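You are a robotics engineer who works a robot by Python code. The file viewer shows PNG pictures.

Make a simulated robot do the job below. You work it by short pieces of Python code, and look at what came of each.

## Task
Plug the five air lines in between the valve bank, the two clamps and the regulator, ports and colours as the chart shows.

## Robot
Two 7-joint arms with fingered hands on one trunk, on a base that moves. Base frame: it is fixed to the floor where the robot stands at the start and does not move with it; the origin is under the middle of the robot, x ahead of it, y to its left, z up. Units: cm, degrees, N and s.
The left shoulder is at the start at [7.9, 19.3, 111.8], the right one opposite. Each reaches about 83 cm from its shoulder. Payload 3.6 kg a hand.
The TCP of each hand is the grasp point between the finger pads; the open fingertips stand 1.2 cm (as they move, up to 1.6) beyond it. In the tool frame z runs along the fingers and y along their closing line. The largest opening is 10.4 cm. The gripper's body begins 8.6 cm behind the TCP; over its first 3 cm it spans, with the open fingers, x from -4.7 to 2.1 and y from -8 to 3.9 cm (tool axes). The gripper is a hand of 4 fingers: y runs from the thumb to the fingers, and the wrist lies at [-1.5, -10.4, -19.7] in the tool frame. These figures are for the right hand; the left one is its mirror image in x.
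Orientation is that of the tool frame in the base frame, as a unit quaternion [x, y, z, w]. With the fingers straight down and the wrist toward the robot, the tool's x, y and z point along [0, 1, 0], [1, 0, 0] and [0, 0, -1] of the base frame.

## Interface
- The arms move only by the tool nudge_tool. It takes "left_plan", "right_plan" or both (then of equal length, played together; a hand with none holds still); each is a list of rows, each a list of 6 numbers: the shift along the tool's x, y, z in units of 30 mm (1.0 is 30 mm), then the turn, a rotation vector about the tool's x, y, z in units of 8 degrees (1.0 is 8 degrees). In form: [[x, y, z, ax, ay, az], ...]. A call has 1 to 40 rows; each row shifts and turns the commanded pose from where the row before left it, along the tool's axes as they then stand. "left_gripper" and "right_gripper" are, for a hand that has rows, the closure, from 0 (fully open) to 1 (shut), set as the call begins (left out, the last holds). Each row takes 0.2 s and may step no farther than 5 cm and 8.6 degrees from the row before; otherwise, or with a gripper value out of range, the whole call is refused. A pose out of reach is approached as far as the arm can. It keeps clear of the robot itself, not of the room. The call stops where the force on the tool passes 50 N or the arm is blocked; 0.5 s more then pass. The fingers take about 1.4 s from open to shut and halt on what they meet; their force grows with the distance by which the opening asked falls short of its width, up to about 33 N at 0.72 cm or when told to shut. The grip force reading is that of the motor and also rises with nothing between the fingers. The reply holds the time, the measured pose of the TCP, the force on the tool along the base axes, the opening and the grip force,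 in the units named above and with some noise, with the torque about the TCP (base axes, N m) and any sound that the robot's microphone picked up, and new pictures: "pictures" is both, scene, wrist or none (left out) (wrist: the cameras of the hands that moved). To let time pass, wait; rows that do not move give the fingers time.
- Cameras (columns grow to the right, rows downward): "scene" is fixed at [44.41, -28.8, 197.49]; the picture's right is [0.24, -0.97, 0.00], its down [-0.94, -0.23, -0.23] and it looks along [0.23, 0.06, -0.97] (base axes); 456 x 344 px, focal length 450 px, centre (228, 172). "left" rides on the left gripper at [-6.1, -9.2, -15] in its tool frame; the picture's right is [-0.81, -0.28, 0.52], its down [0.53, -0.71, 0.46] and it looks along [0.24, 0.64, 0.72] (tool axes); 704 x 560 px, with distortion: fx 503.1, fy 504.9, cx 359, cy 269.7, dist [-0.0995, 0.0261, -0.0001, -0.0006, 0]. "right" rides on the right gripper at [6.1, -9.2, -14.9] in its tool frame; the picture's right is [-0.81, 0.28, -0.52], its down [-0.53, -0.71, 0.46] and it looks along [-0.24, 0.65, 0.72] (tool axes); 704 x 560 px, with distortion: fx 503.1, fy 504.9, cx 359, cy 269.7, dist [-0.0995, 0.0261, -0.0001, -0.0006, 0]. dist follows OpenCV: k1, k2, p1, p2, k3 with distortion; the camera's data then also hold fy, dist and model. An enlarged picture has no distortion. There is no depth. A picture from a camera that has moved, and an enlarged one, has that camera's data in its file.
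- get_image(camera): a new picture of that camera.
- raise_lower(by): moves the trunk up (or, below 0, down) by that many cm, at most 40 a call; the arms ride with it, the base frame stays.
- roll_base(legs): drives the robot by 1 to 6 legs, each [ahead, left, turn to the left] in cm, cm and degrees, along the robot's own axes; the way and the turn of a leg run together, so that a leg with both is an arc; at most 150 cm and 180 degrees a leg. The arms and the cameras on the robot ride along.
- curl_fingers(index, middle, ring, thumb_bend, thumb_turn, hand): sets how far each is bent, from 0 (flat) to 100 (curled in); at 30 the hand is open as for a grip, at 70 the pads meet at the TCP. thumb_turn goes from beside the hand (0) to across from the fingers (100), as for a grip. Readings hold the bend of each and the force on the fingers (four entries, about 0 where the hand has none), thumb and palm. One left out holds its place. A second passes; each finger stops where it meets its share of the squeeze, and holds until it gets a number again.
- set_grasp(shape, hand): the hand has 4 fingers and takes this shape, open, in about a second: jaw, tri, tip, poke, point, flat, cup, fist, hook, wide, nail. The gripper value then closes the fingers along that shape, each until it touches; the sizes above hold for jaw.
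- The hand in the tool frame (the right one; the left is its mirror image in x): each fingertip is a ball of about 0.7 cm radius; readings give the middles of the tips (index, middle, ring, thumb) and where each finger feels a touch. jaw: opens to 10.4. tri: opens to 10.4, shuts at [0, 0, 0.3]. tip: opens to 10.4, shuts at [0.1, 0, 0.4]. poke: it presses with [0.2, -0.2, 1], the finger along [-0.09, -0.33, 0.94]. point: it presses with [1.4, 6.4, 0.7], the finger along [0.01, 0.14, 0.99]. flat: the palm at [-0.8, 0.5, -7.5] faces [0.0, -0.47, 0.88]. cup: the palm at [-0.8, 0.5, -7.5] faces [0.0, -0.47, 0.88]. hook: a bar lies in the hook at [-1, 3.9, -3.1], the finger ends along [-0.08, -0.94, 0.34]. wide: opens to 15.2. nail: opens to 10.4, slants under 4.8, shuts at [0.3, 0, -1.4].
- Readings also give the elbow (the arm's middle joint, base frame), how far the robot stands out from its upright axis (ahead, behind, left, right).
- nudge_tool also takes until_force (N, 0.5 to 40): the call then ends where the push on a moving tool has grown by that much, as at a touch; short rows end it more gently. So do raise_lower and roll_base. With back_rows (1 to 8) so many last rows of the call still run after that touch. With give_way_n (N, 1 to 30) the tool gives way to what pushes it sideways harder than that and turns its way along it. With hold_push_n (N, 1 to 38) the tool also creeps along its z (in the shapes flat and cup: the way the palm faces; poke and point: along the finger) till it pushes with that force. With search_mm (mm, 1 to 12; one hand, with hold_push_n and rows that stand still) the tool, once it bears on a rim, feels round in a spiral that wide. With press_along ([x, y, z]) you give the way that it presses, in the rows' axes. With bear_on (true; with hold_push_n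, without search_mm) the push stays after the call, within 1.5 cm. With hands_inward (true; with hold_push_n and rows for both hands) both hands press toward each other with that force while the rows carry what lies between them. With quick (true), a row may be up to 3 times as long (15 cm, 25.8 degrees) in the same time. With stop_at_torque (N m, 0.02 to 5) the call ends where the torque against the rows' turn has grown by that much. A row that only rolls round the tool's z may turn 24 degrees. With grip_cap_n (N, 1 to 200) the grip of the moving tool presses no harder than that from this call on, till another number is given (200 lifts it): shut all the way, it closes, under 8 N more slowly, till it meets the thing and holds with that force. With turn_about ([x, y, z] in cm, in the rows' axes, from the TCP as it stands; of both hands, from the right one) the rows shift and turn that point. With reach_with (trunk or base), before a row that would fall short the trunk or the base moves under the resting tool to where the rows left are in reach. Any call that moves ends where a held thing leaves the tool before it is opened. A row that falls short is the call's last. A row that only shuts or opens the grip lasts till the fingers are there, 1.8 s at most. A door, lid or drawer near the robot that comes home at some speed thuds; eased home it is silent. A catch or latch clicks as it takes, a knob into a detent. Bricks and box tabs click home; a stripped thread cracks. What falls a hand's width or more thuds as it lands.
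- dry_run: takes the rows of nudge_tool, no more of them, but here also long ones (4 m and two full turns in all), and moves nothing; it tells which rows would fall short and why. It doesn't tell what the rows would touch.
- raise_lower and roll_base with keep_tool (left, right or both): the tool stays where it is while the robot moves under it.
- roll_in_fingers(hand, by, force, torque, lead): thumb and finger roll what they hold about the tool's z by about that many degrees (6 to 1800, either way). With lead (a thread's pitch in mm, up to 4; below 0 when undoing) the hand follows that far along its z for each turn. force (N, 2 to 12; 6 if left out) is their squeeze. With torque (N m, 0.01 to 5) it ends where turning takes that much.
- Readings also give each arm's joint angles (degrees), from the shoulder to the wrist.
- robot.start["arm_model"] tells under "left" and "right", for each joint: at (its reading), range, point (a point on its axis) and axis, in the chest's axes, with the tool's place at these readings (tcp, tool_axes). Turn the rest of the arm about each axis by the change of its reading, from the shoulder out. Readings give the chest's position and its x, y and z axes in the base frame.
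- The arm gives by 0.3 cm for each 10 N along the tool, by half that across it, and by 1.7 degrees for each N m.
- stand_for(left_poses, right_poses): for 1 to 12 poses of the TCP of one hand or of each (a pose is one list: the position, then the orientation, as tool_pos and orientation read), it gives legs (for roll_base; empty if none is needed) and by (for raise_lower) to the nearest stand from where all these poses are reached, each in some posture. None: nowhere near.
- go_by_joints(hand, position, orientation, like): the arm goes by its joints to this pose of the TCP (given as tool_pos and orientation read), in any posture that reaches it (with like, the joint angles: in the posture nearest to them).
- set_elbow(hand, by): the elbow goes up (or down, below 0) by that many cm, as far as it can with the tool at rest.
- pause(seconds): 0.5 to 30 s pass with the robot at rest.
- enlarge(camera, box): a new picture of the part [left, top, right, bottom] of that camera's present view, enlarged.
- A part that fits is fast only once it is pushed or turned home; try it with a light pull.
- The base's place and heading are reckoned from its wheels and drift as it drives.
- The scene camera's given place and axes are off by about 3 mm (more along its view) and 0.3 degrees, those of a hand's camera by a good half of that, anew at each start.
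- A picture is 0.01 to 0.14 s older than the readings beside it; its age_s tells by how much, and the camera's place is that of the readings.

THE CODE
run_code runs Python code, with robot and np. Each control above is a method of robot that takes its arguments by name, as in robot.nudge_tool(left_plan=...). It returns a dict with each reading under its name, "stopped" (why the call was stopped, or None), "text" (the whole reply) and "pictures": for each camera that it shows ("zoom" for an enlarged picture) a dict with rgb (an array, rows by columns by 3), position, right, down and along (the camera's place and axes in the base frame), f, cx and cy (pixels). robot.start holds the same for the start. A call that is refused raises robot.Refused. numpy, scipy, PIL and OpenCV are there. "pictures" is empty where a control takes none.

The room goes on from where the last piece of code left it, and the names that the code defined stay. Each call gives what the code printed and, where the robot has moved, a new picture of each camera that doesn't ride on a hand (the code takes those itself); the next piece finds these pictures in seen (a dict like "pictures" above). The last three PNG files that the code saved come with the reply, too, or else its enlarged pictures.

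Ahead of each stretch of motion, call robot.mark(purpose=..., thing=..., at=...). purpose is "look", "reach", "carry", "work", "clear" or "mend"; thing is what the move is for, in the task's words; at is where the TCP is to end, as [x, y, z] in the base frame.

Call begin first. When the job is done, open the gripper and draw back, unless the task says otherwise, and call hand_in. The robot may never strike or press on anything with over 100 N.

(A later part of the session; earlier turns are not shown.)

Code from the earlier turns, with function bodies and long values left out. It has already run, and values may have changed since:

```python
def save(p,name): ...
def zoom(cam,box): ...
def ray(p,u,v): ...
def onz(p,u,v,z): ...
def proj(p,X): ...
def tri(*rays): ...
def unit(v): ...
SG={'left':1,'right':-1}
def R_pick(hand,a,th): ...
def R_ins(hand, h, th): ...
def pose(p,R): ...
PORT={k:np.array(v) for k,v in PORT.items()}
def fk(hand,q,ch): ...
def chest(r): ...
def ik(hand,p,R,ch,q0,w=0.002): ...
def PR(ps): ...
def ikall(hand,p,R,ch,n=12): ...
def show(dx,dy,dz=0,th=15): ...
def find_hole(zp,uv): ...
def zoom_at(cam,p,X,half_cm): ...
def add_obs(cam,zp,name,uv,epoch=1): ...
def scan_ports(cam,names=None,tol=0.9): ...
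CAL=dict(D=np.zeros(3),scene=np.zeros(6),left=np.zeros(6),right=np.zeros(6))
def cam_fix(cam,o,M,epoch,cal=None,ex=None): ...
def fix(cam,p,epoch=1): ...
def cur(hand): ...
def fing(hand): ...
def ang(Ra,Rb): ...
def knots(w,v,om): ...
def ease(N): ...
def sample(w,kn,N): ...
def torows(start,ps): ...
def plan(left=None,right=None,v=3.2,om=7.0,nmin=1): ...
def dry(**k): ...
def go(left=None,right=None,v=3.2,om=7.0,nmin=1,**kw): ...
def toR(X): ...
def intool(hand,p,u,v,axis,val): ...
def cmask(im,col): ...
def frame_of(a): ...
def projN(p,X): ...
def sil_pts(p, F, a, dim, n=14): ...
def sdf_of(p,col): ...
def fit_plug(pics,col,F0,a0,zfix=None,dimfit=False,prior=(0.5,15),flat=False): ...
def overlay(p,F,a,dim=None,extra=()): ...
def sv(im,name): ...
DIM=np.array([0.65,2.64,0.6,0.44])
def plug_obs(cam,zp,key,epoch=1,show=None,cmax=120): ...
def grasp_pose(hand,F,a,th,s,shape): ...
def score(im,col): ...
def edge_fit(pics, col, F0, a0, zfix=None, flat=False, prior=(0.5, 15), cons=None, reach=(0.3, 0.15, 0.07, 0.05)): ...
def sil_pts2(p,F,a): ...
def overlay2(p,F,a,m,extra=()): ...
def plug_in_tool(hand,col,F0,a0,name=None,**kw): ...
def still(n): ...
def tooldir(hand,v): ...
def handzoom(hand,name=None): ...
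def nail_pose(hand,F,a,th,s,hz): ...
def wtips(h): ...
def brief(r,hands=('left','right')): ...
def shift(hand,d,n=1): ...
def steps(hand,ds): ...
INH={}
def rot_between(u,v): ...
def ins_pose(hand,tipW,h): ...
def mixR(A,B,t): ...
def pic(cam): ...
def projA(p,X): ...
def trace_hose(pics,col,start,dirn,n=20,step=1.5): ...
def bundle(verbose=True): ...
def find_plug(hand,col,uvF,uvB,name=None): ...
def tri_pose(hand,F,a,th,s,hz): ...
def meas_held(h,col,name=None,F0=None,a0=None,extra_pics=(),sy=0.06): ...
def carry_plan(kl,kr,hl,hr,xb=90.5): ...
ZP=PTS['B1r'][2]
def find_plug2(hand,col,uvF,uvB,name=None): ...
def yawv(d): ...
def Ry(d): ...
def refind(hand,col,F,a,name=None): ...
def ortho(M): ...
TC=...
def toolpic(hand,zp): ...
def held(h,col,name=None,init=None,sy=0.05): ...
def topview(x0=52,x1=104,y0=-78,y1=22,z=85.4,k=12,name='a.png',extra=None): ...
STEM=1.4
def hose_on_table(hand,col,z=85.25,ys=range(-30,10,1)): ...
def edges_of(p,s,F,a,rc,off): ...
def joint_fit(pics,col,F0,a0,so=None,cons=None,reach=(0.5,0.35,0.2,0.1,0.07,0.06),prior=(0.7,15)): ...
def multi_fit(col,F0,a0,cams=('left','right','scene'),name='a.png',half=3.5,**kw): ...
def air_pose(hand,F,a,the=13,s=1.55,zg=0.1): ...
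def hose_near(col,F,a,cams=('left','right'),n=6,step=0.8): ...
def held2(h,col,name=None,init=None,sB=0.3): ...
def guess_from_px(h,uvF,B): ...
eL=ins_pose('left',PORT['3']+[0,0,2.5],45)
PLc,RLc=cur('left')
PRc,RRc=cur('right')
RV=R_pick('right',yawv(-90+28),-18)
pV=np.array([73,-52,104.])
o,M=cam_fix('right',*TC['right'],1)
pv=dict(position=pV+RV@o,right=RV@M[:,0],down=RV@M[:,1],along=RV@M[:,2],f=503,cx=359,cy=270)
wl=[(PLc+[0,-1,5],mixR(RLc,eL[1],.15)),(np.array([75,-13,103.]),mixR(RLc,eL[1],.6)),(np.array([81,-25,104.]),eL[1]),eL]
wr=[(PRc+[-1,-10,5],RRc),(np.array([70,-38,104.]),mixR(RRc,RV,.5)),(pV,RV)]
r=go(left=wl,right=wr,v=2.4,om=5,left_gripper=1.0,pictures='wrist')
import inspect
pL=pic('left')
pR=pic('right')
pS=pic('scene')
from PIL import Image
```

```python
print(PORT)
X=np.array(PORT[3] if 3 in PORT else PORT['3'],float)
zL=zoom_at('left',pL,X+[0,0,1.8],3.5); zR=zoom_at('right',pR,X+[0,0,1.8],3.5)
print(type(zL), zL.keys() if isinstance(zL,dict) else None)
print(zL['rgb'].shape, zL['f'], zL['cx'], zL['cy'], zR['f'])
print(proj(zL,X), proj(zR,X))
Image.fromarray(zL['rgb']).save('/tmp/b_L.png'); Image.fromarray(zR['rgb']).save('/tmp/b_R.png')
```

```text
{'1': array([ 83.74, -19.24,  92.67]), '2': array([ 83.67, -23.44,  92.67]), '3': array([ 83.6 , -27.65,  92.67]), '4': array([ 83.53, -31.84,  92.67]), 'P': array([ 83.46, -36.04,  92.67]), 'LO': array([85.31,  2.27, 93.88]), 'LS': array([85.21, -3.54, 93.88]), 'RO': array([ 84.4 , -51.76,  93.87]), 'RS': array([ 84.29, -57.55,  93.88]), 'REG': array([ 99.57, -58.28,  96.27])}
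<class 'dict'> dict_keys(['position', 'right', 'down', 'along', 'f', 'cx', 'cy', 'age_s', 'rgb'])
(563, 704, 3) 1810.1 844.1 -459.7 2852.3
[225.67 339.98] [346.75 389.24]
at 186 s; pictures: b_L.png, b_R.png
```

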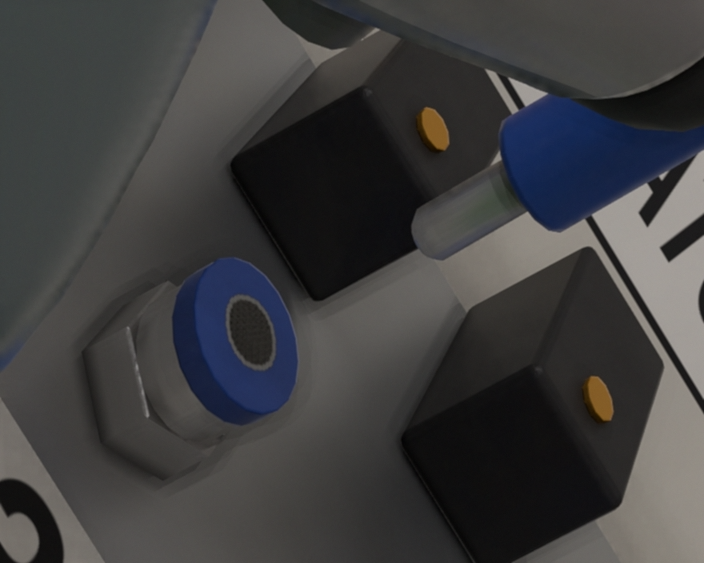

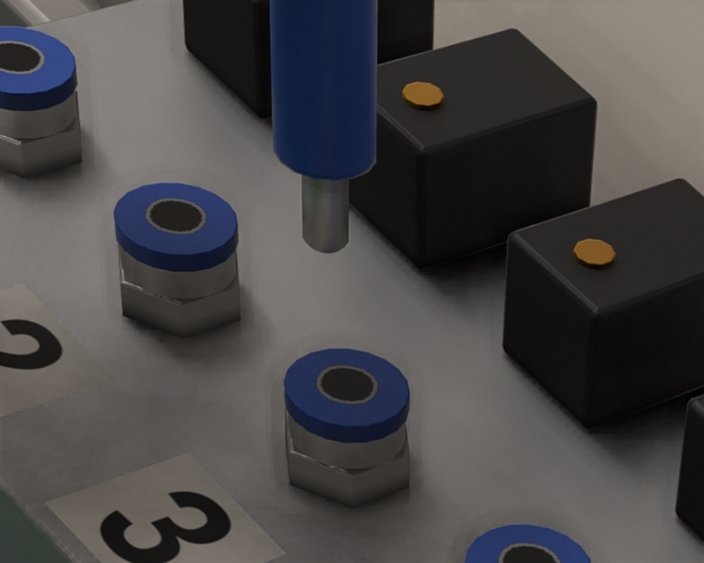

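```python
def shift_to(z,X,uv):
    z=dict(z); o,d=ray(z,*uv) if len(ray(z,*uv))==2 else (z['position'],ray(z,*uv))
    o=np.array(o,float); d=np.array(d,float); d/=np.linalg.norm(d)
    e=(X-o)-d*((X-o)@d)
    z['position']=np.array(z['position'],float)+e
    return z,e
print(ray(zL,10,10))
hL=find_hole(zL,(251,332)); hR=find_hole(zR,(346,385)); print(hL,hR)
```

```text
(array([ 65.83, -22.28, 105.09]), array([ 0.82, -0.05, -0.57]))
(np.float64(0.701327460903142), array([250.9 , 332.69]), np.int64(3028), np.int64(12449)) (np.float64(1.27693684029654), array([347.24, 384.69]), np.int64(1974), np.int64(7496))
at 186 s; pictures: none, as the robot has not moved
```

```python
from PIL import ImageDraw
np.set_printoptions(precision=2,suppress=True)
def circ(C,a,r,n=40):
    a=unit(a); u=unit(np.cross(a,[0.3,0.9,0.1])); v=np.cross(a,u)
    t=np.linspace(0,2*np.pi,n); return C+r*(np.outer(np.cos(t),u)+np.outer(np.sin(t),v))
def draw_plug(z,F,a,X=None):
    im=Image.fromarray(z['rgb']).convert('RGB'); d=ImageDraw.Draw(im)
    def poly(P,c):
        q=[tuple(proj(z,x)) for x in P]; d.line(q,fill=c,width=1)
    poly(circ(F,a,0.65),(255,255,0)); poly(circ(F+1.4*a,a,0.3),(255,0,0)); poly(circ(F-2.64*a,a,0.65),(255,255,0))
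    vd=unit(F-np.array(z['position'])); n=unit(np.cross(a,vd))
    for s in (-1,1):
        poly([F+s*0.65*n,F-2.64*a+s*0.65*n],(255,255,0)); poly([F+s*0.3*n,F+1.4*a+s*0.3*n],(255,0,0))
    if X is not None:
        poly(circ(X,[0,0,1.],0.3),(0,255,0)); poly(circ(X,[0,0,1.],0.75),(0,255,0))
    return im
X=PORT['3']
sL,eL=shift_to(zL,X,hL[1]); sR,eR=shift_to(zR,X,hR[1]); print(eL,eR)
tp=tri(ray(sL,430,234),ray(sR,326,238)); print('tip',tp)
p,R=cur('left'); F0=p+R@INH['left'][0]; a0=R@INH['left'][1]; print(F0,a0)
out=joint_fit([sL,sR],'B',F0,a0,so=[1e-3,1e-3])
F,a=out[0],out[1]; print(F,a,'tip',F+1.4*a,F+1.4*a-X,out[4],out[5])
ims=[draw_plug(z,F,a,X) for z in (sL,sR)]
W=Image.new('RGB',(1408,563)); W.paste(ims[0],(0,0)); W.paste(ims[1],(704,0)); W.save('/tmp/c.png')
```

```text
[-0.12  0.1  -0.21] [-0.03 -0.03 -0.05]
tip (array([ 83.35, -27.55,  95.15]), [0.008, 0.008])
[ 83.79 -27.51  96.7 ] [ 0.05 -0.05 -1.  ]
[ 83.37 -27.51  96.5 ] [-0.02 -0.03 -1.  ] tip [ 83.35 -27.55  95.1 ] [-0.26  0.1   2.43] [[ 0. -0.]
 [-0.  0.]] 20.3
at 186 s; pictures: c.png
```

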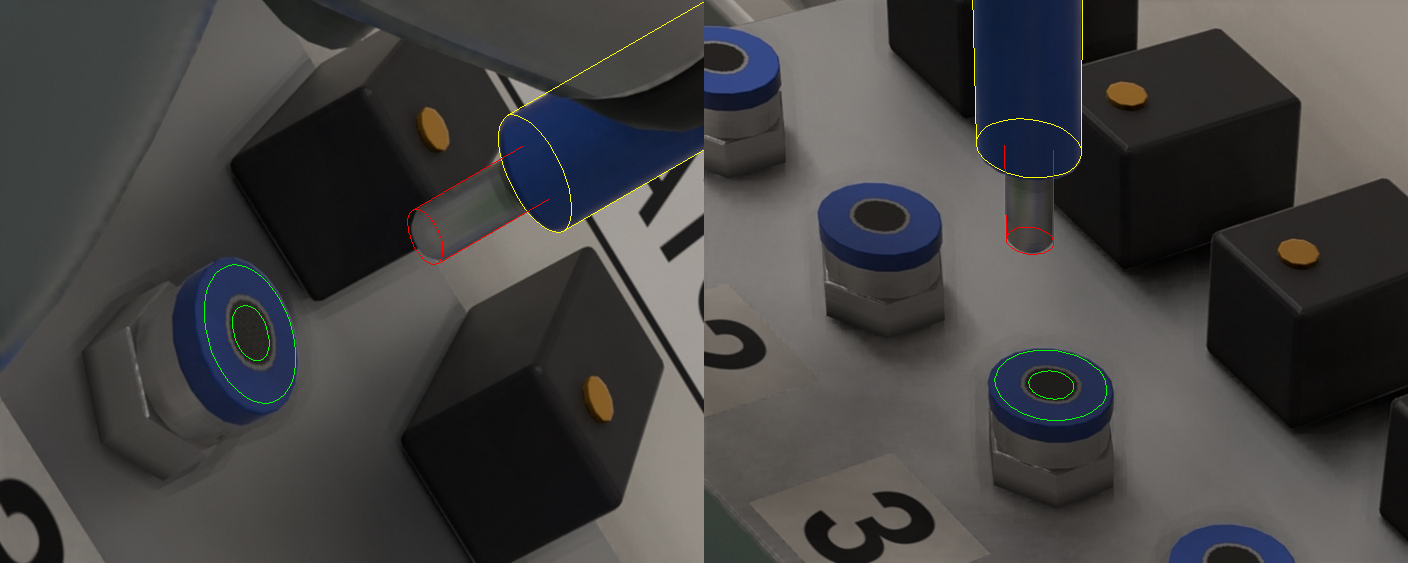

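```python
REL={}
def meas_rel(port,col,hand,F0=None,a0=None,cams=('left','right'),name='/tmp/c.png',holes=None,half=3.0,dz=1.4):
    X=PORT[port]; zs=[]
    for c in cams:
        p=pic(c); z=zoom_at(c,p,X+[0,0,dz],half)
        if holes is not None and c in holes:
            z['position']=np.array(z['position'],float)+holes[c]; e=holes[c]
        else:
            h=find_hole(z,proj(z,X)); z,e=shift_to(z,X,h[1]); print(c,'hole q %.2f'%h[0],h[2:], 'shift',e)
        REL[c]=e; zs.append(z)
    p,R=cur(hand)
    if F0 is None: F0=p+R@INH[hand][0]; a0=R@INH[hand][1]
    out=joint_fit(zs,col,F0,a0,so=[1e-3]*len(zs))
    F,a=out[0],unit(out[1]); tip=F+1.4*a
    print('tip-hole',tip-X,'axis',a,'tilt %.1f'%np.degrees(np.arccos(-a[2])),'cost',out[5],'inhand',R.T@(F-p),R.T@a)
    ims=[draw_plug(z,F,a,X) for z in zs]
    W=Image.new('RGB',(sum(i.size[0] for i in ims),max(i.size[1] for i in ims))); x=0
    for i in ims: W.paste(i,(x,0)); x+=i.size[0]
    W.save(name); REL['zs']=zs
    return F,a
robot.mark(purpose='carry',thing='blue air line, plug to valve port 3',at=[83.72,-26.68,99.4])
d=np.array([0.26,-0.10,-1.95])
r=robot.nudge_tool(left_plan=steps('left',[d*0.6,d*0.4])+still(1)); brief(r,('left',))
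F,a=meas_rel('3','B','left',F+d,a)
```

```text
stopped: None t 186.4 []
  left [83.68, -26.94, 99.36] [0.266, 0.605, -0.275, 0.699] F [1.1, 1.1, 0.0]  T [0.01, -0.04, -0.02] open 0.0 grip 7.4 q [33.7, -11.0, -11.8, 90.9, -47.0, -6.6, 130.1] elb [34.59, -14.4, 91.63]
left hole q 27.28 (np.int64(3698), np.int64(17080)) shift [-0.11  0.   -0.2 ]
right hole q 1.42 (np.int64(1605), np.int64(7396)) shift [-0.01  0.01 -0.  ]
tip-hole [-0.03 -0.09  0.36] axis [-0.02 -0.03 -1.  ] tilt 1.9 cost 23.4 inhand [ 4.92 -0.78 -0.15] [ 0.99 -0.07 -0.12]
at 186 s; pictures: scene, c.png
```

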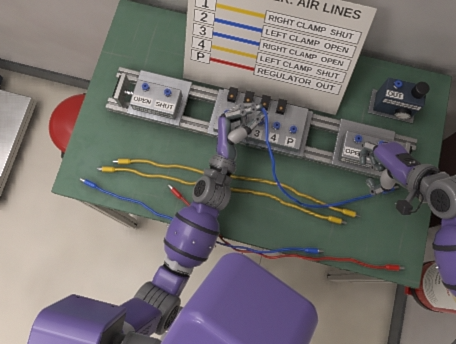

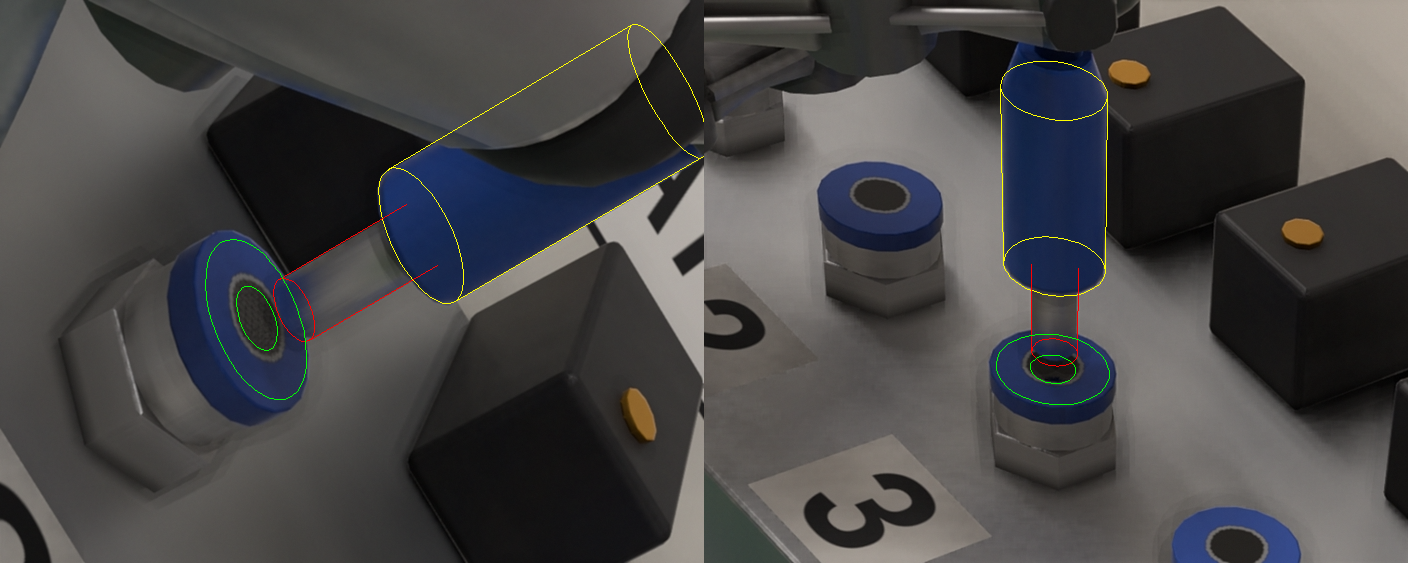

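```python
robot.mark(purpose='work',thing='blue air line plug, into valve port 3',at=[83.7,-26.85,97.7])
ds=[np.array([0.03,0.07,-0.25])]+[np.array([0,0,-0.25])]*4
r=robot.nudge_tool(left_plan=steps('left',ds),until_force=4); brief(r,('left',)); print(r['text'][:600])
holes=dict(left=REL['left'],right=REL['right'])
F,a=meas_rel('3','B','left',F+[0.03,0.07,r['left']['tool_pos'][2]-99.36] if 'left' in r and isinstance(r['left'],dict) else F+[0.03,0.07,-1.1],a,holes=holes)
```

```text
stopped: stopped in row 5 (left hand): the force on the tool changed by as much as was asked; the commanded pose now lies on the row's line, as far along as the tool got t 188.3 []
  left [83.79, -26.77, 98.27] [0.264, 0.604, -0.275, 0.7] F [-0.1, 0.2, 2.5]  T [0.0, -0.06, 0.01] open 0.0 grip 7.5 q [33.5, -11.8, -10.5, 89.2, -54.4, -4.3, 136.7] elb [34.7, -14.35, 91.52]
clock: 188.3
left_tool_pos: [83.79, -26.77, 98.27]
left_orientation: [0.264, 0.604, -0.275, 0.7]
left_contact_force: [-0.1, 0.2, 2.5]
left_torque: [0.0, -0.06, 0.01]
left_opening: 0.0
left_finger_force: 7.5
left_shape: tri
left_bend: [67.0, 70.0, 100.0, 70.0, 100.0]
left_finger forces: [0.0, 0.0, 0.1, 0.1, 0.0, 0.0]
left_fingertips: [[-0.9, 0.37, 0.45], [0.92, 0.37, 0.59], [2.58, -0.41, -6.56], [-0.07, -1.24, 0.52]]
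left_joint angles: [33.5, -11.8, -10.5, 89.2, -54.4, -4.3, 136.7]
left_elbow: [34.7, -14.35, 91.52]
right_tool_pos: [73.0, -51.94, 103.94]
right_orientation: [0.513, 0.844, 0.08, -
tip-hole [ 0.03 -0.11 -0.34] axis [-0.03 -0.03 -1.  ] tilt 2.4 cost 19.9 inhand [ 4.55 -0.92 -0.02] [ 0.99 -0.08 -0.13]
at 188 s; pictures: scene, c.png
```

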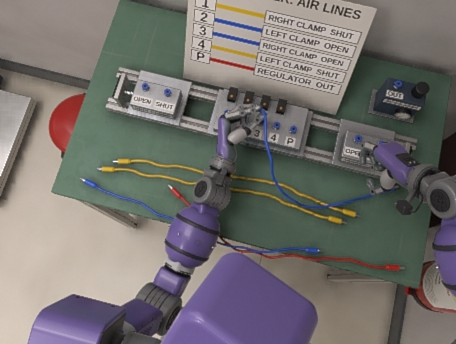

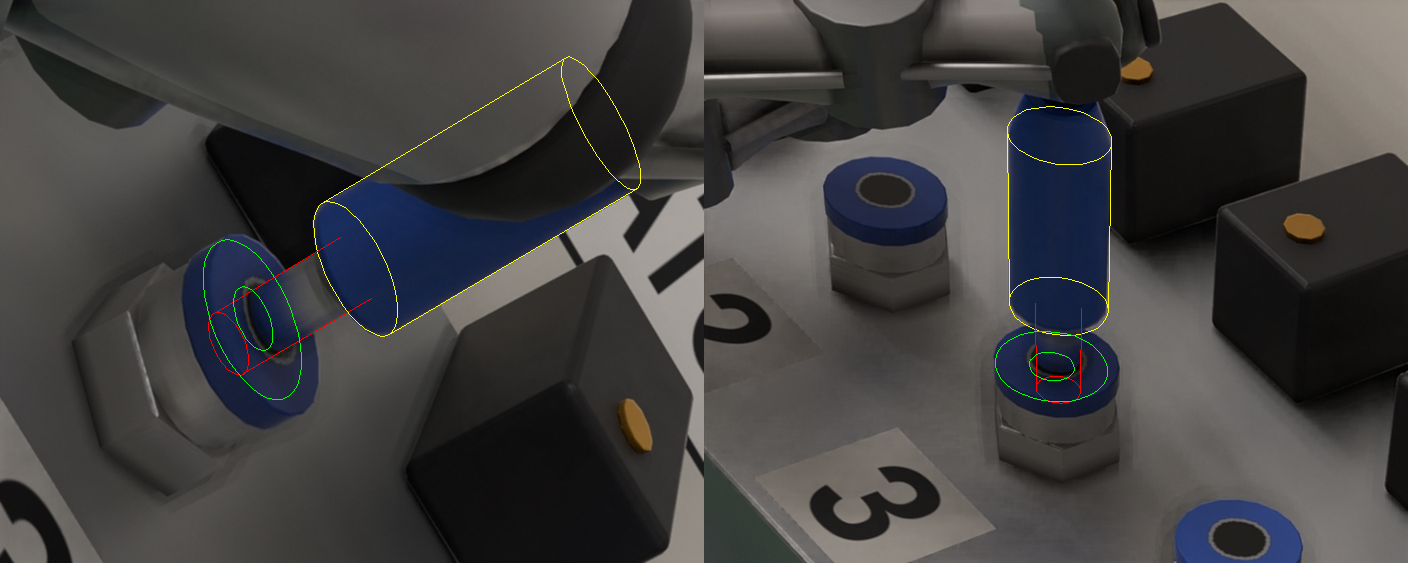

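```python
import cv2
from scipy import ndimage as ndi
RC,HC=0.84,0.30
def ring_fit(z,X,it=(14,7,4,3)):
    # returns the pixel of the collar's top centre from its blue silhouette
    S=score(z['rgb'],'B').astype(float); S=ndi.gaussian_filter(S,0.8)
    P=np.vstack([circ(X,[0,0,1.],RC,60),circ(X-[0,0,HC],[0,0,1.],RC,60)])
    Q=np.array([proj(z,x) for x in P]); H=cv2.convexHull(Q.astype(np.float32))[:,0,:].astype(float)
    c=H.mean(0); 
    # resample
    Hc=np.vstack([H,H[:1]]); s=np.r_[0,np.cumsum(np.linalg.norm(np.diff(Hc,axis=0),axis=1))]
    t=np.linspace(0,s[-1],90,endpoint=False); H=np.c_[np.interp(t,s,Hc[:,0]),np.interp(t,s,Hc[:,1])]
    T=np.roll(H,-1,0)-np.roll(H,1,0); N=np.c_[T[:,1],-T[:,0]]; N/=np.linalg.norm(N,axis=1)[:,None]; N*=np.sign(((H-c)*N).sum(1))[:,None]
    sc=z['f']/np.linalg.norm(X-np.array(z['position']))/76.
    def val(P): return ndi.map_coordinates(S,[P[...,1],P[...,0]],order=1,mode='nearest')
    # coarse search
    best=None
    for du in np.arange(-45,46,3)*sc:
        for dv in np.arange(-45,46,3)*sc:
            e=np.clip(val(H+[du,dv]-3*sc*N),-0.05*S.max(),0.6*S.max())-np.clip(val(H+[du,dv]+3*sc*N),-0.05*S.max(),0.6*S.max())
            v=e.sum()
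            if best is None or v>best[0]: best=(v,du,dv)
    d=np.array(best[1:]); g=0
    for rch in it[1:]:
        k=np.arange(-rch*sc,rch*sc+0.01,0.25)
        V=val(H[:,None,:]+d+k[None,:,None]*N[:,None,:]); G=-np.gradient(V,axis=1)
        j=G.argmax(1); w=G.max(1); off=k[j]; ok=(w>0.3*np.median(w))&(j>0)&(j<len(k)-1)
        A=np.c_[N,np.ones(len(N))]; wt=ok*1.0
        for _ in range(5):
            x=np.linalg.lstsq(np.vstack([A*wt[:,None],[0,0,2.]]),np.r_[off*wt,0],rcond=None)[0]; res=off-A@x; wt=ok/np.sqrt(1+(res/0.8)**2)
        d=d+x[:2]; g=x[2]
    return proj(z,X)+d,g,ok.sum(),np.sqrt(np.mean(np.minimum(res[ok]**2,9)))
print(ring_fit(zL,X),hL[1]); print(ring_fit(zR,X),hR[1])
def meas_rel(port,col,hand,F0=None,a0=None,cams=('left','right'),name='/tmp/c.png',half=3.0,dz=1.4,draw=True):
    X=PORT[port]; zs=[]
    for c in cams:
        p=pic(c); z=zoom_at(c,p,X+[0,0,dz],half)
        h=ring_fit(z,X); z,e=shift_to(z,X,h[0]); print(c,'ring grow %.1f n %d rms %.2f'%h[1:], 'shift',e)
        REL[c]=e; zs.append(z)
    p,R=cur(hand)
    if F0 is None: F0=p+R@INH[hand][0]; a0=R@INH[hand][1]
    out=joint_fit(zs,col,F0,a0,so=[1e-3]*len(zs))
    F,a=out[0],unit(out[1]); tip=F+1.4*a
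    print('tip-hole',tip-X,'F-hole',F-X,'axis',a,'tilt %.1f'%np.degrees(np.arccos(-a[2])),'cost',out[5],'inhand',R.T@(F-p),R.T@a)
    ims=[draw_plug(z,F,a,X) for z in zs]; raw=[Image.fromarray(z['rgb']) for z in zs]
    hh=max(i.size[1] for i in ims)
    W=Image.new('RGB',(sum(i.size[0] for i in ims),hh*(1 if draw is True else 2))); x=0
    for i,j in zip(ims,raw):
        W.paste(i,(x,0))
        if draw is not True: W.paste(j,(x,hh))
        x+=i.size[0]
    W.save(name); REL['zs']=zs
    return F,a
F,a=meas_rel('3','B','left',F,a,half=2.2,dz=1.0,draw='both')
```

```text
(array([247.94, 333.14]), np.float64(-0.9602929523343305), np.int64(89), np.float64(0.6631677087606465)) [250.9  332.69]
(array([346.78, 386.12]), np.float64(-0.5061387698586828), np.int64(87), np.float64(0.3333478542373934)) [347.24 384.69]
left ring grow -1.3 n 79 rms 1.28 shift [-0.12  0.1  -0.28]
right ring grow -0.6 n 75 rms 0.33 shift [-0.09 -0.   -0.07]
tip-hole [ 0.03 -0.   -0.43] F-hole [0.06 0.03 0.97] axis [-0.02 -0.02 -1.  ] tilt 1.9 cost 19.8 inhand [ 4.63 -0.86 -0.1 ] [ 0.99 -0.07 -0.13]
at 188 s; pictures: c.png
```

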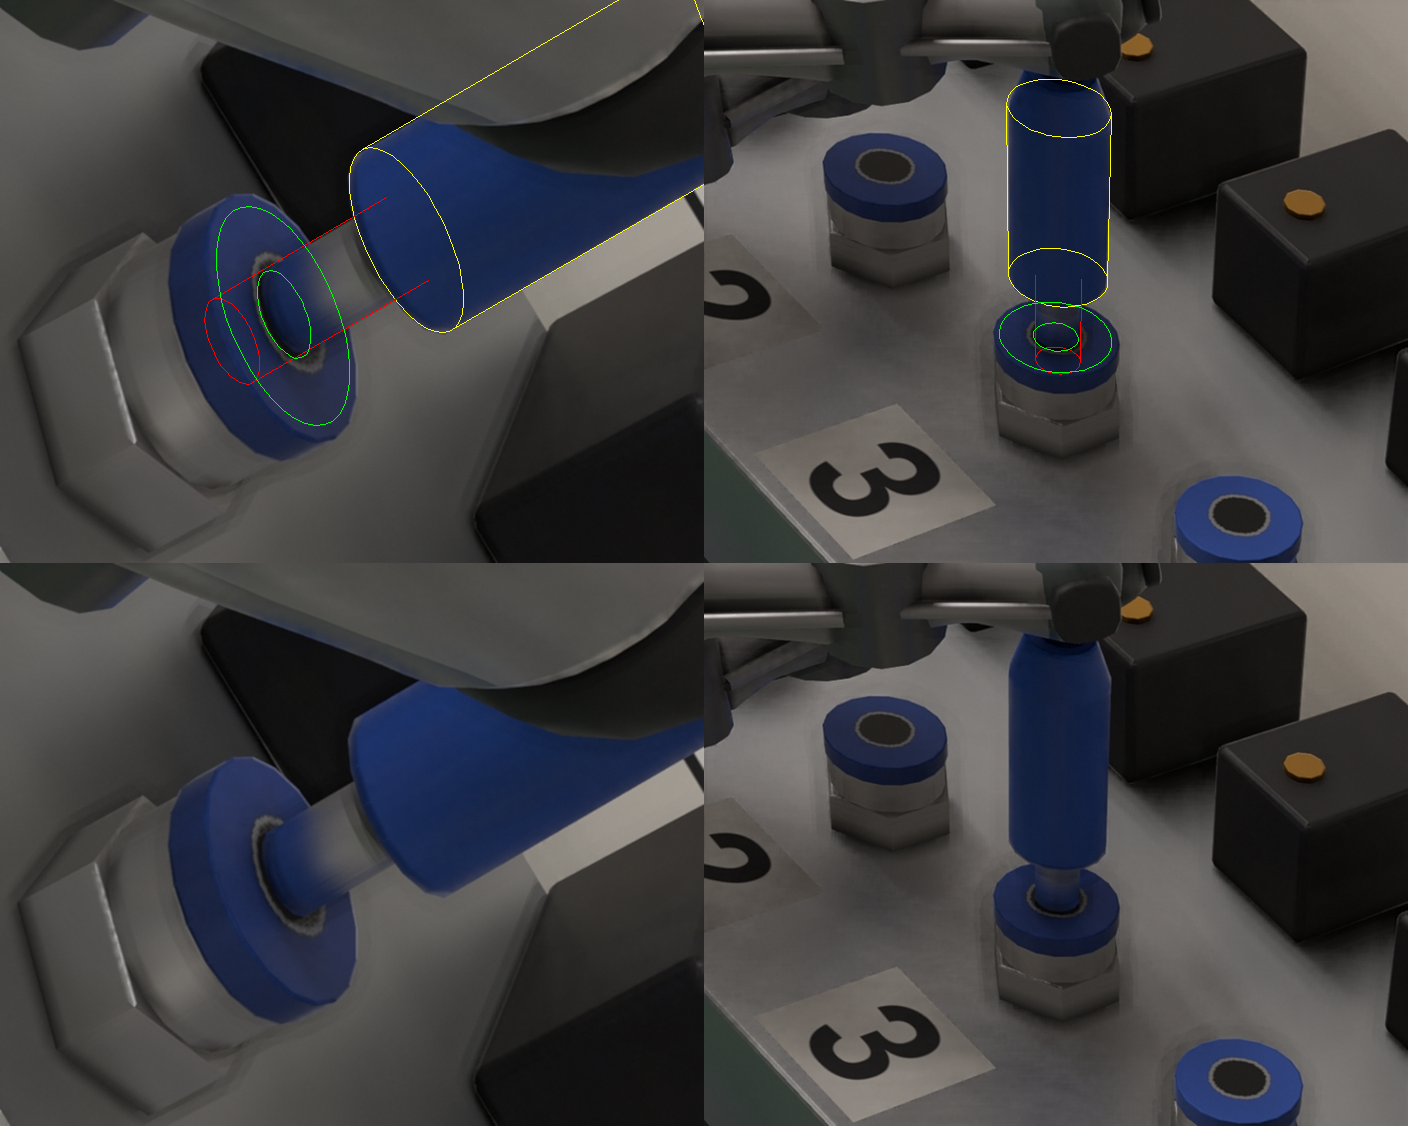

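```python
def FZ(r,h): return np.array(r[h+'_contact_force'])
for k in range(3):
    r=robot.nudge_tool(left_plan=steps('left',[np.array([0,0,-0.15])]*2)+still(2),until_force=12); brief(r,('left',)); print(r['left_fingertips'],r['left_finger forces'])
    F,a=meas_rel('3','B','left',F+[0,0,-0.15],a,half=2.6,dz=1.4,draw='both')
    if np.degrees(np.arccos(-a[2]))>8 or r['stopped']: break
```

```text
stopped: None t 189.3 []
  left [83.64, -26.76, 98.01] [0.264, 0.605, -0.274, 0.699] F [0.0, 0.0, 2.6] [0.29, 0.55, 2.76] T [0.02, -0.03, 0.0] open 0.0 grip 7.7 q [33.4, -12.4, -9.7, 88.6, -54.7, -3.4, 136.5] elb [34.41, -14.76, 91.7]
[[-0.9, 0.37, 0.45], [0.92, 0.37, 0.59], [2.58, -0.41, -6.56], [-0.07, -1.24, 0.52]] [0.1, 0.0, 0.1, 0.0, 0.1, 0.0]
left ring grow -0.3 n 79 rms 1.02 shift [-0.07  0.1  -0.19]
right ring grow -0.6 n 67 rms 0.33 shift [-0.08 -0.   -0.06]
tip-hole [ 0.02 -0.01 -0.69] F-hole [0.07 0.03 0.71] axis [-0.03 -0.03 -1.  ] tilt 2.6 cost 22.7 inhand [ 4.65 -0.76  0.03] [ 0.99 -0.08 -0.13]
stopped: None t 190.3 []
  left [83.68, -26.77, 97.8] [0.265, 0.603, -0.275, 0.701] F [0.1, -0.7, 5.7] [0.46, 0.53, 5.66] T [-0.06, -0.03, 0.02] open 0.0 grip 7.9 q [33.3, -13.3, -8.7, 88.1, -55.2, -2.1, 136.1] elb [34.46, -15.34, 91.58]
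[[-0.9, 0.37, 0.45], [0.92, 0.37, 0.59], [2.58, -0.41, -6.56], [-0.07, -1.24, 0.52]] [0.0, 0.0, 0.0, 0.0, 0.1, 0.0]
left ring grow -0.8 n 79 rms 0.92 shift [-0.06  0.03 -0.15]
right ring grow -0.6 n 65 rms 0.34 shift [-0.09  0.   -0.06]
tip-hole [ 0.02 -0.01 -0.77] F-hole [0.06 0.03 0.63] axis [-0.03 -0.03 -1.  ] tilt 2.2 cost 23.4 inhand [ 4.52 -0.79 -0.02] [ 0.99 -0.08 -0.13]
stopped: None t 191.3 []
  left [83.69, -26.77, 97.82] [0.266, 0.601, -0.275, 0.702] F [0.6, 0.2, 7.1] [0.39, 0.13, 7.48] T [-0.05, -0.03, 0.02] open 0.0 grip 7.8 q [33.1, -13.7, -8.1, 87.8, -55.4, -1.2, 135.9] elb [34.26, -15.36, 91.24]
[[-0.9, 0.37, 0.45], [0.92, 0.37, 0.59], [2.58, -0.41, -6.56], [-0.07, -1.24, 0.52]] [0.1, 0.0, 0.1, 0.1, 0.1, 0.0]
left ring grow -0.8 n 76 rms 1.03 shift [-0.05  0.1  -0.17]
right ring grow -0.6 n 65 rms 0.36 shift [-0.09  0.01 -0.06]
tip-hole [ 0.03 -0.01 -0.83] F-hole [0.05 0.04 0.57] axis [-0.02 -0.03 -1.  ] tilt 2.1 cost 24.2 inhand [ 4.59 -0.82 -0.06] [ 0.99 -0.08 -0.12]
at 191 s; pictures: scene, c.png
```

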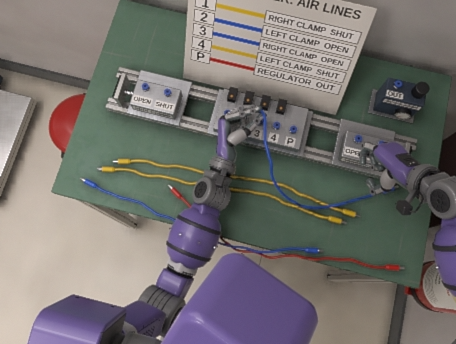

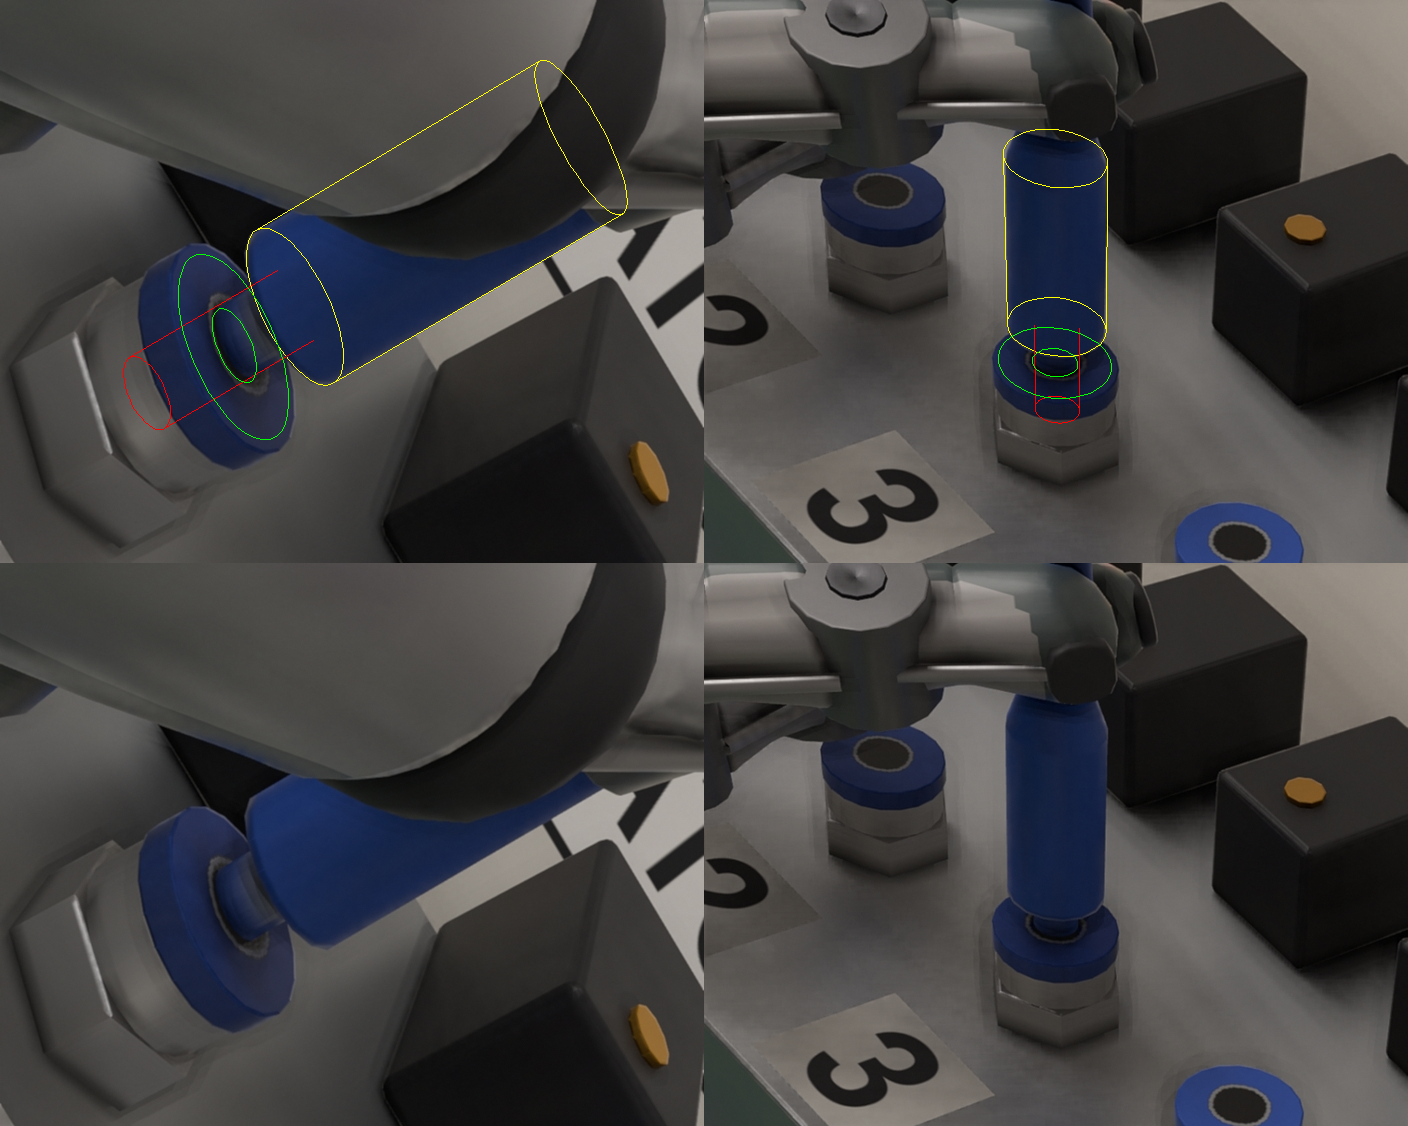

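```python
for k in range(3):
    r=robot.nudge_tool(left_plan=steps('left',[np.array([0,0,-0.2])]*2)+still(2),until_force=12); brief(r,('left',)); print(r['left_fingertips'],r['left_finger forces'])
    F,a=meas_rel('3','B','left',F+[0,0,-0.15],a,half=2.6,dz=1.4,draw='both')
    if np.degrees(np.arccos(-a[2]))>8 or r['stopped'] or F[2]-PORT['3'][2]<0.12 or FZ(r,'left')[2]>17 or 'click' in r['text']: break
```

```text
stopped: None t 192.3 []
  left [83.74, -26.97, 97.42] [0.264, 0.599, -0.276, 0.704] F [0.2, 0.6, 11.8] [0.1, 0.08, 11.07] T [-0.05, -0.02, 0.0] open 0.0 grip 7.7 q [33.1, -15.0, -6.8, 86.9, -56.0, 0.4, 135.2] elb [34.37, -16.16, 91.88]
[[-0.9, 0.37, 0.45], [0.92, 0.37, 0.59], [2.58, -0.41, -6.56], [-0.14, -1.06, 0.51]] [0.0, 0.2, 0.0, 0.0, 0.0, 0.0]
left ring grow -0.5 n 70 rms 0.93 shift [-0.05  0.14 -0.19]
right ring grow -0.5 n 65 rms 0.56 shift [-0.06  0.02 -0.02]
tip-hole [ 0.05 -0.02 -0.94] F-hole [ 0.07 -0.01  0.46] axis [-0.01 -0.01 -1.  ] tilt 0.8 cost 26.7 inhand [ 4.29 -0.71 -0.18] [ 0.99 -0.06 -0.15]
stopped: None t 193.3 ['heard: snap']
  left [83.71, -26.89, 97.03] [0.265, 0.6, -0.276, 0.703] F [0.5, -1.0, 10.4] [0.15, 0.13, 10.35] T [-0.07, -0.02, -0.02] open 0.0 grip 8.0 q [33.0, -15.6, -5.7, 86.3, -56.1, 1.7, 134.6] elb [34.34, -16.44, 91.71]
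[[-0.9, 0.37, 0.45], [0.92, 0.37, 0.59], [2.58, -0.41, -6.56], [-0.14, -1.06, 0.51]] [0.0, 0.2, 0.1, 0.0, 0.1, 0.0]
left ring grow -0.5 n 64 rms 0.97 shift [-0.13 -0.   -0.28]
right ring grow -0.7 n 65 rms 0.45 shift [-0.06  0.02 -0.02]
tip-hole [-0.02 -0.03 -1.36] F-hole [0.03 0.01 0.04] axis [-0.03 -0.03 -1.  ] tilt 2.5 cost 25.6 inhand [ 4.32 -0.76 -0.13] [ 0.99 -0.09 -0.15]
at 193 s; pictures: scene, c.png
```

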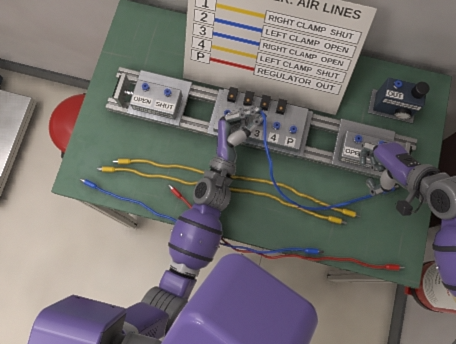

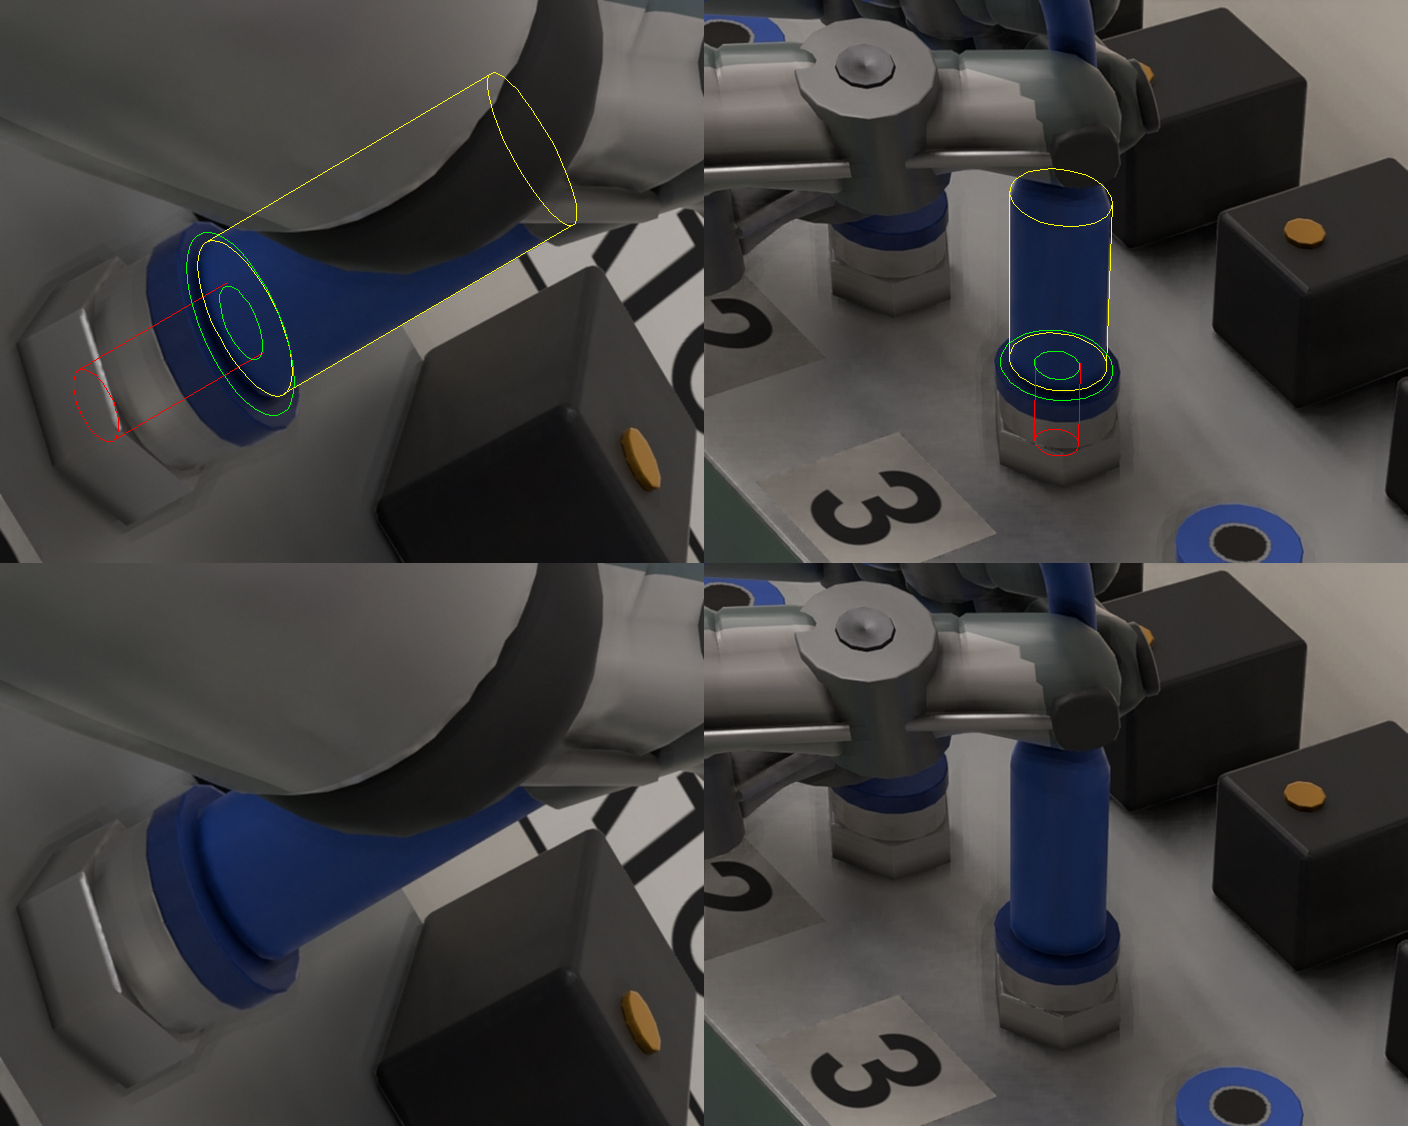

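```python
robot.mark(purpose='work',thing='blue air line plug in port 3, light pull to check',at=[83.7,-26.85,98.0])
r=robot.nudge_tool(left_plan=steps('left',[np.array([0,0,0.45])]*3)+still(2)); brief(r,('left',)); print(r['left_fingertips'],r['left_finger forces'])
F,a=meas_rel('3','B','left',F,a,half=3.2,dz=2.0,draw='both')
```

```text
stopped: None t 194.5 []
  left [83.72, -26.73, 97.65] [0.265, 0.605, -0.274, 0.699] F [-0.7, -1.8, -7.6] [-0.15, -0.87, -5.39] T [0.01, -0.01, 0.0] open 0.0 grip 7.7 q [33.1, -12.8, -9.2, 88.4, -54.4, -2.8, 135.5] elb [33.98, -14.93, 91.19]
[[-0.9, 0.37, 0.45], [0.92, 0.37, 0.59], [2.58, -0.41, -6.56], [0.02, -1.07, 0.53]] [0.0, 0.1, 0.0, 0.0, 0.0, 0.0]
left ring grow -0.0 n 65 rms 0.85 shift [-0.06  0.11 -0.18]
right ring grow -0.5 n 66 rms 0.54 shift [-0.08 -0.08 -0.13]
tip-hole [-0.4  -0.28 -1.77] F-hole [-0.2  -0.14 -0.39] axis [-0.14 -0.1  -0.98] tilt 10.1 cost 22.6 inhand [ 5.35 -1.18 -0.16] [ 0.97 -0.21 -0.16]
at 195 s; pictures: scene, c.png
```

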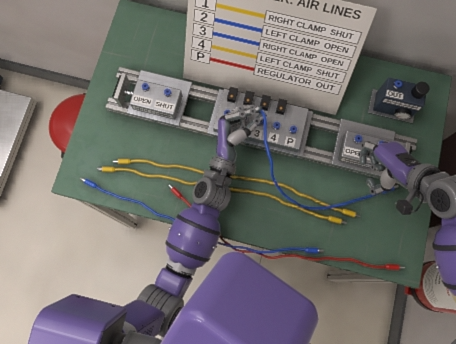

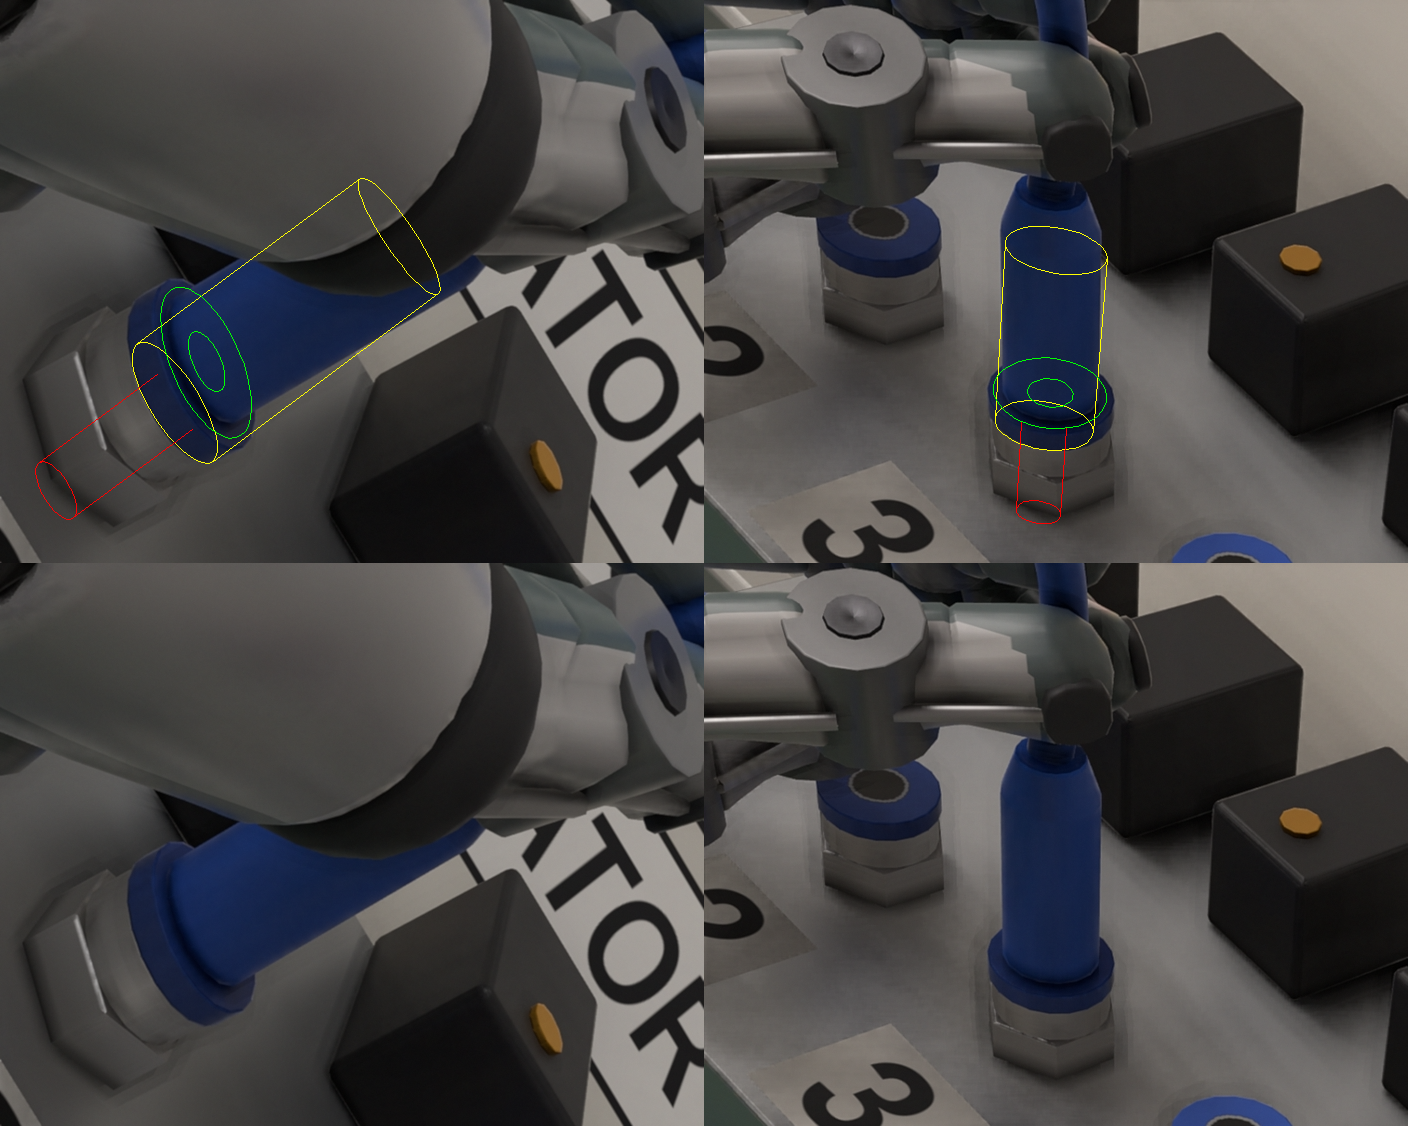

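```python
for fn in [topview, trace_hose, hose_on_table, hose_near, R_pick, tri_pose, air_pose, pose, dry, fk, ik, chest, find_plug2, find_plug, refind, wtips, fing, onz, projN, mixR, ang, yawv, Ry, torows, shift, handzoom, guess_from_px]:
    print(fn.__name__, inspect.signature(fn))
tv=topview(); print(type(tv))
try: sv(tv,'tv.png')
except Exception as e: print(e)
print(SG, DIM, STEM, ZP)
print(R_pick('left',np.array([0,1.,0]),0), R_pick('right',np.array([0,-1.,0]),0), R_ins('right',45,0), R_ins('right',45,10), sep='\n')
```

```text
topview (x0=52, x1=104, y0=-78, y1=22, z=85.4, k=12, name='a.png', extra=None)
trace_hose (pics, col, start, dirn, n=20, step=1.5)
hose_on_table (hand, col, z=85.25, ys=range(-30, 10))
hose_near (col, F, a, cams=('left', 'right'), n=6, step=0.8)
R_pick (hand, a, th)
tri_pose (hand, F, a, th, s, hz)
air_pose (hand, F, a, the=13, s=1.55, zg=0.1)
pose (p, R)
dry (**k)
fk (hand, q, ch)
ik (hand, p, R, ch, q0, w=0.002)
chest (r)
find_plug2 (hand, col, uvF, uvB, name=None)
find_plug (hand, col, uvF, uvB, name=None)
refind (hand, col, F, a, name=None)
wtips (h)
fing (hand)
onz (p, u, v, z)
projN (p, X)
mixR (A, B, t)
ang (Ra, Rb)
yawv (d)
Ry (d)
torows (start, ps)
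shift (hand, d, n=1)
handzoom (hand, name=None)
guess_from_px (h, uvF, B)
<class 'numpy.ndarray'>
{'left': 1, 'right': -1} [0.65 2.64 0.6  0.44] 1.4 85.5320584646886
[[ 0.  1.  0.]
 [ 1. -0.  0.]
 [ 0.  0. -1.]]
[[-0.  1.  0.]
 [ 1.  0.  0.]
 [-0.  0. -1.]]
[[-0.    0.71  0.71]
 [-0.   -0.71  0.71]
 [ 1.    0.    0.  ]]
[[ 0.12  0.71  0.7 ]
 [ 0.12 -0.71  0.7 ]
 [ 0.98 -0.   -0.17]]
at 195 s; pictures: a.png, tv.png
```

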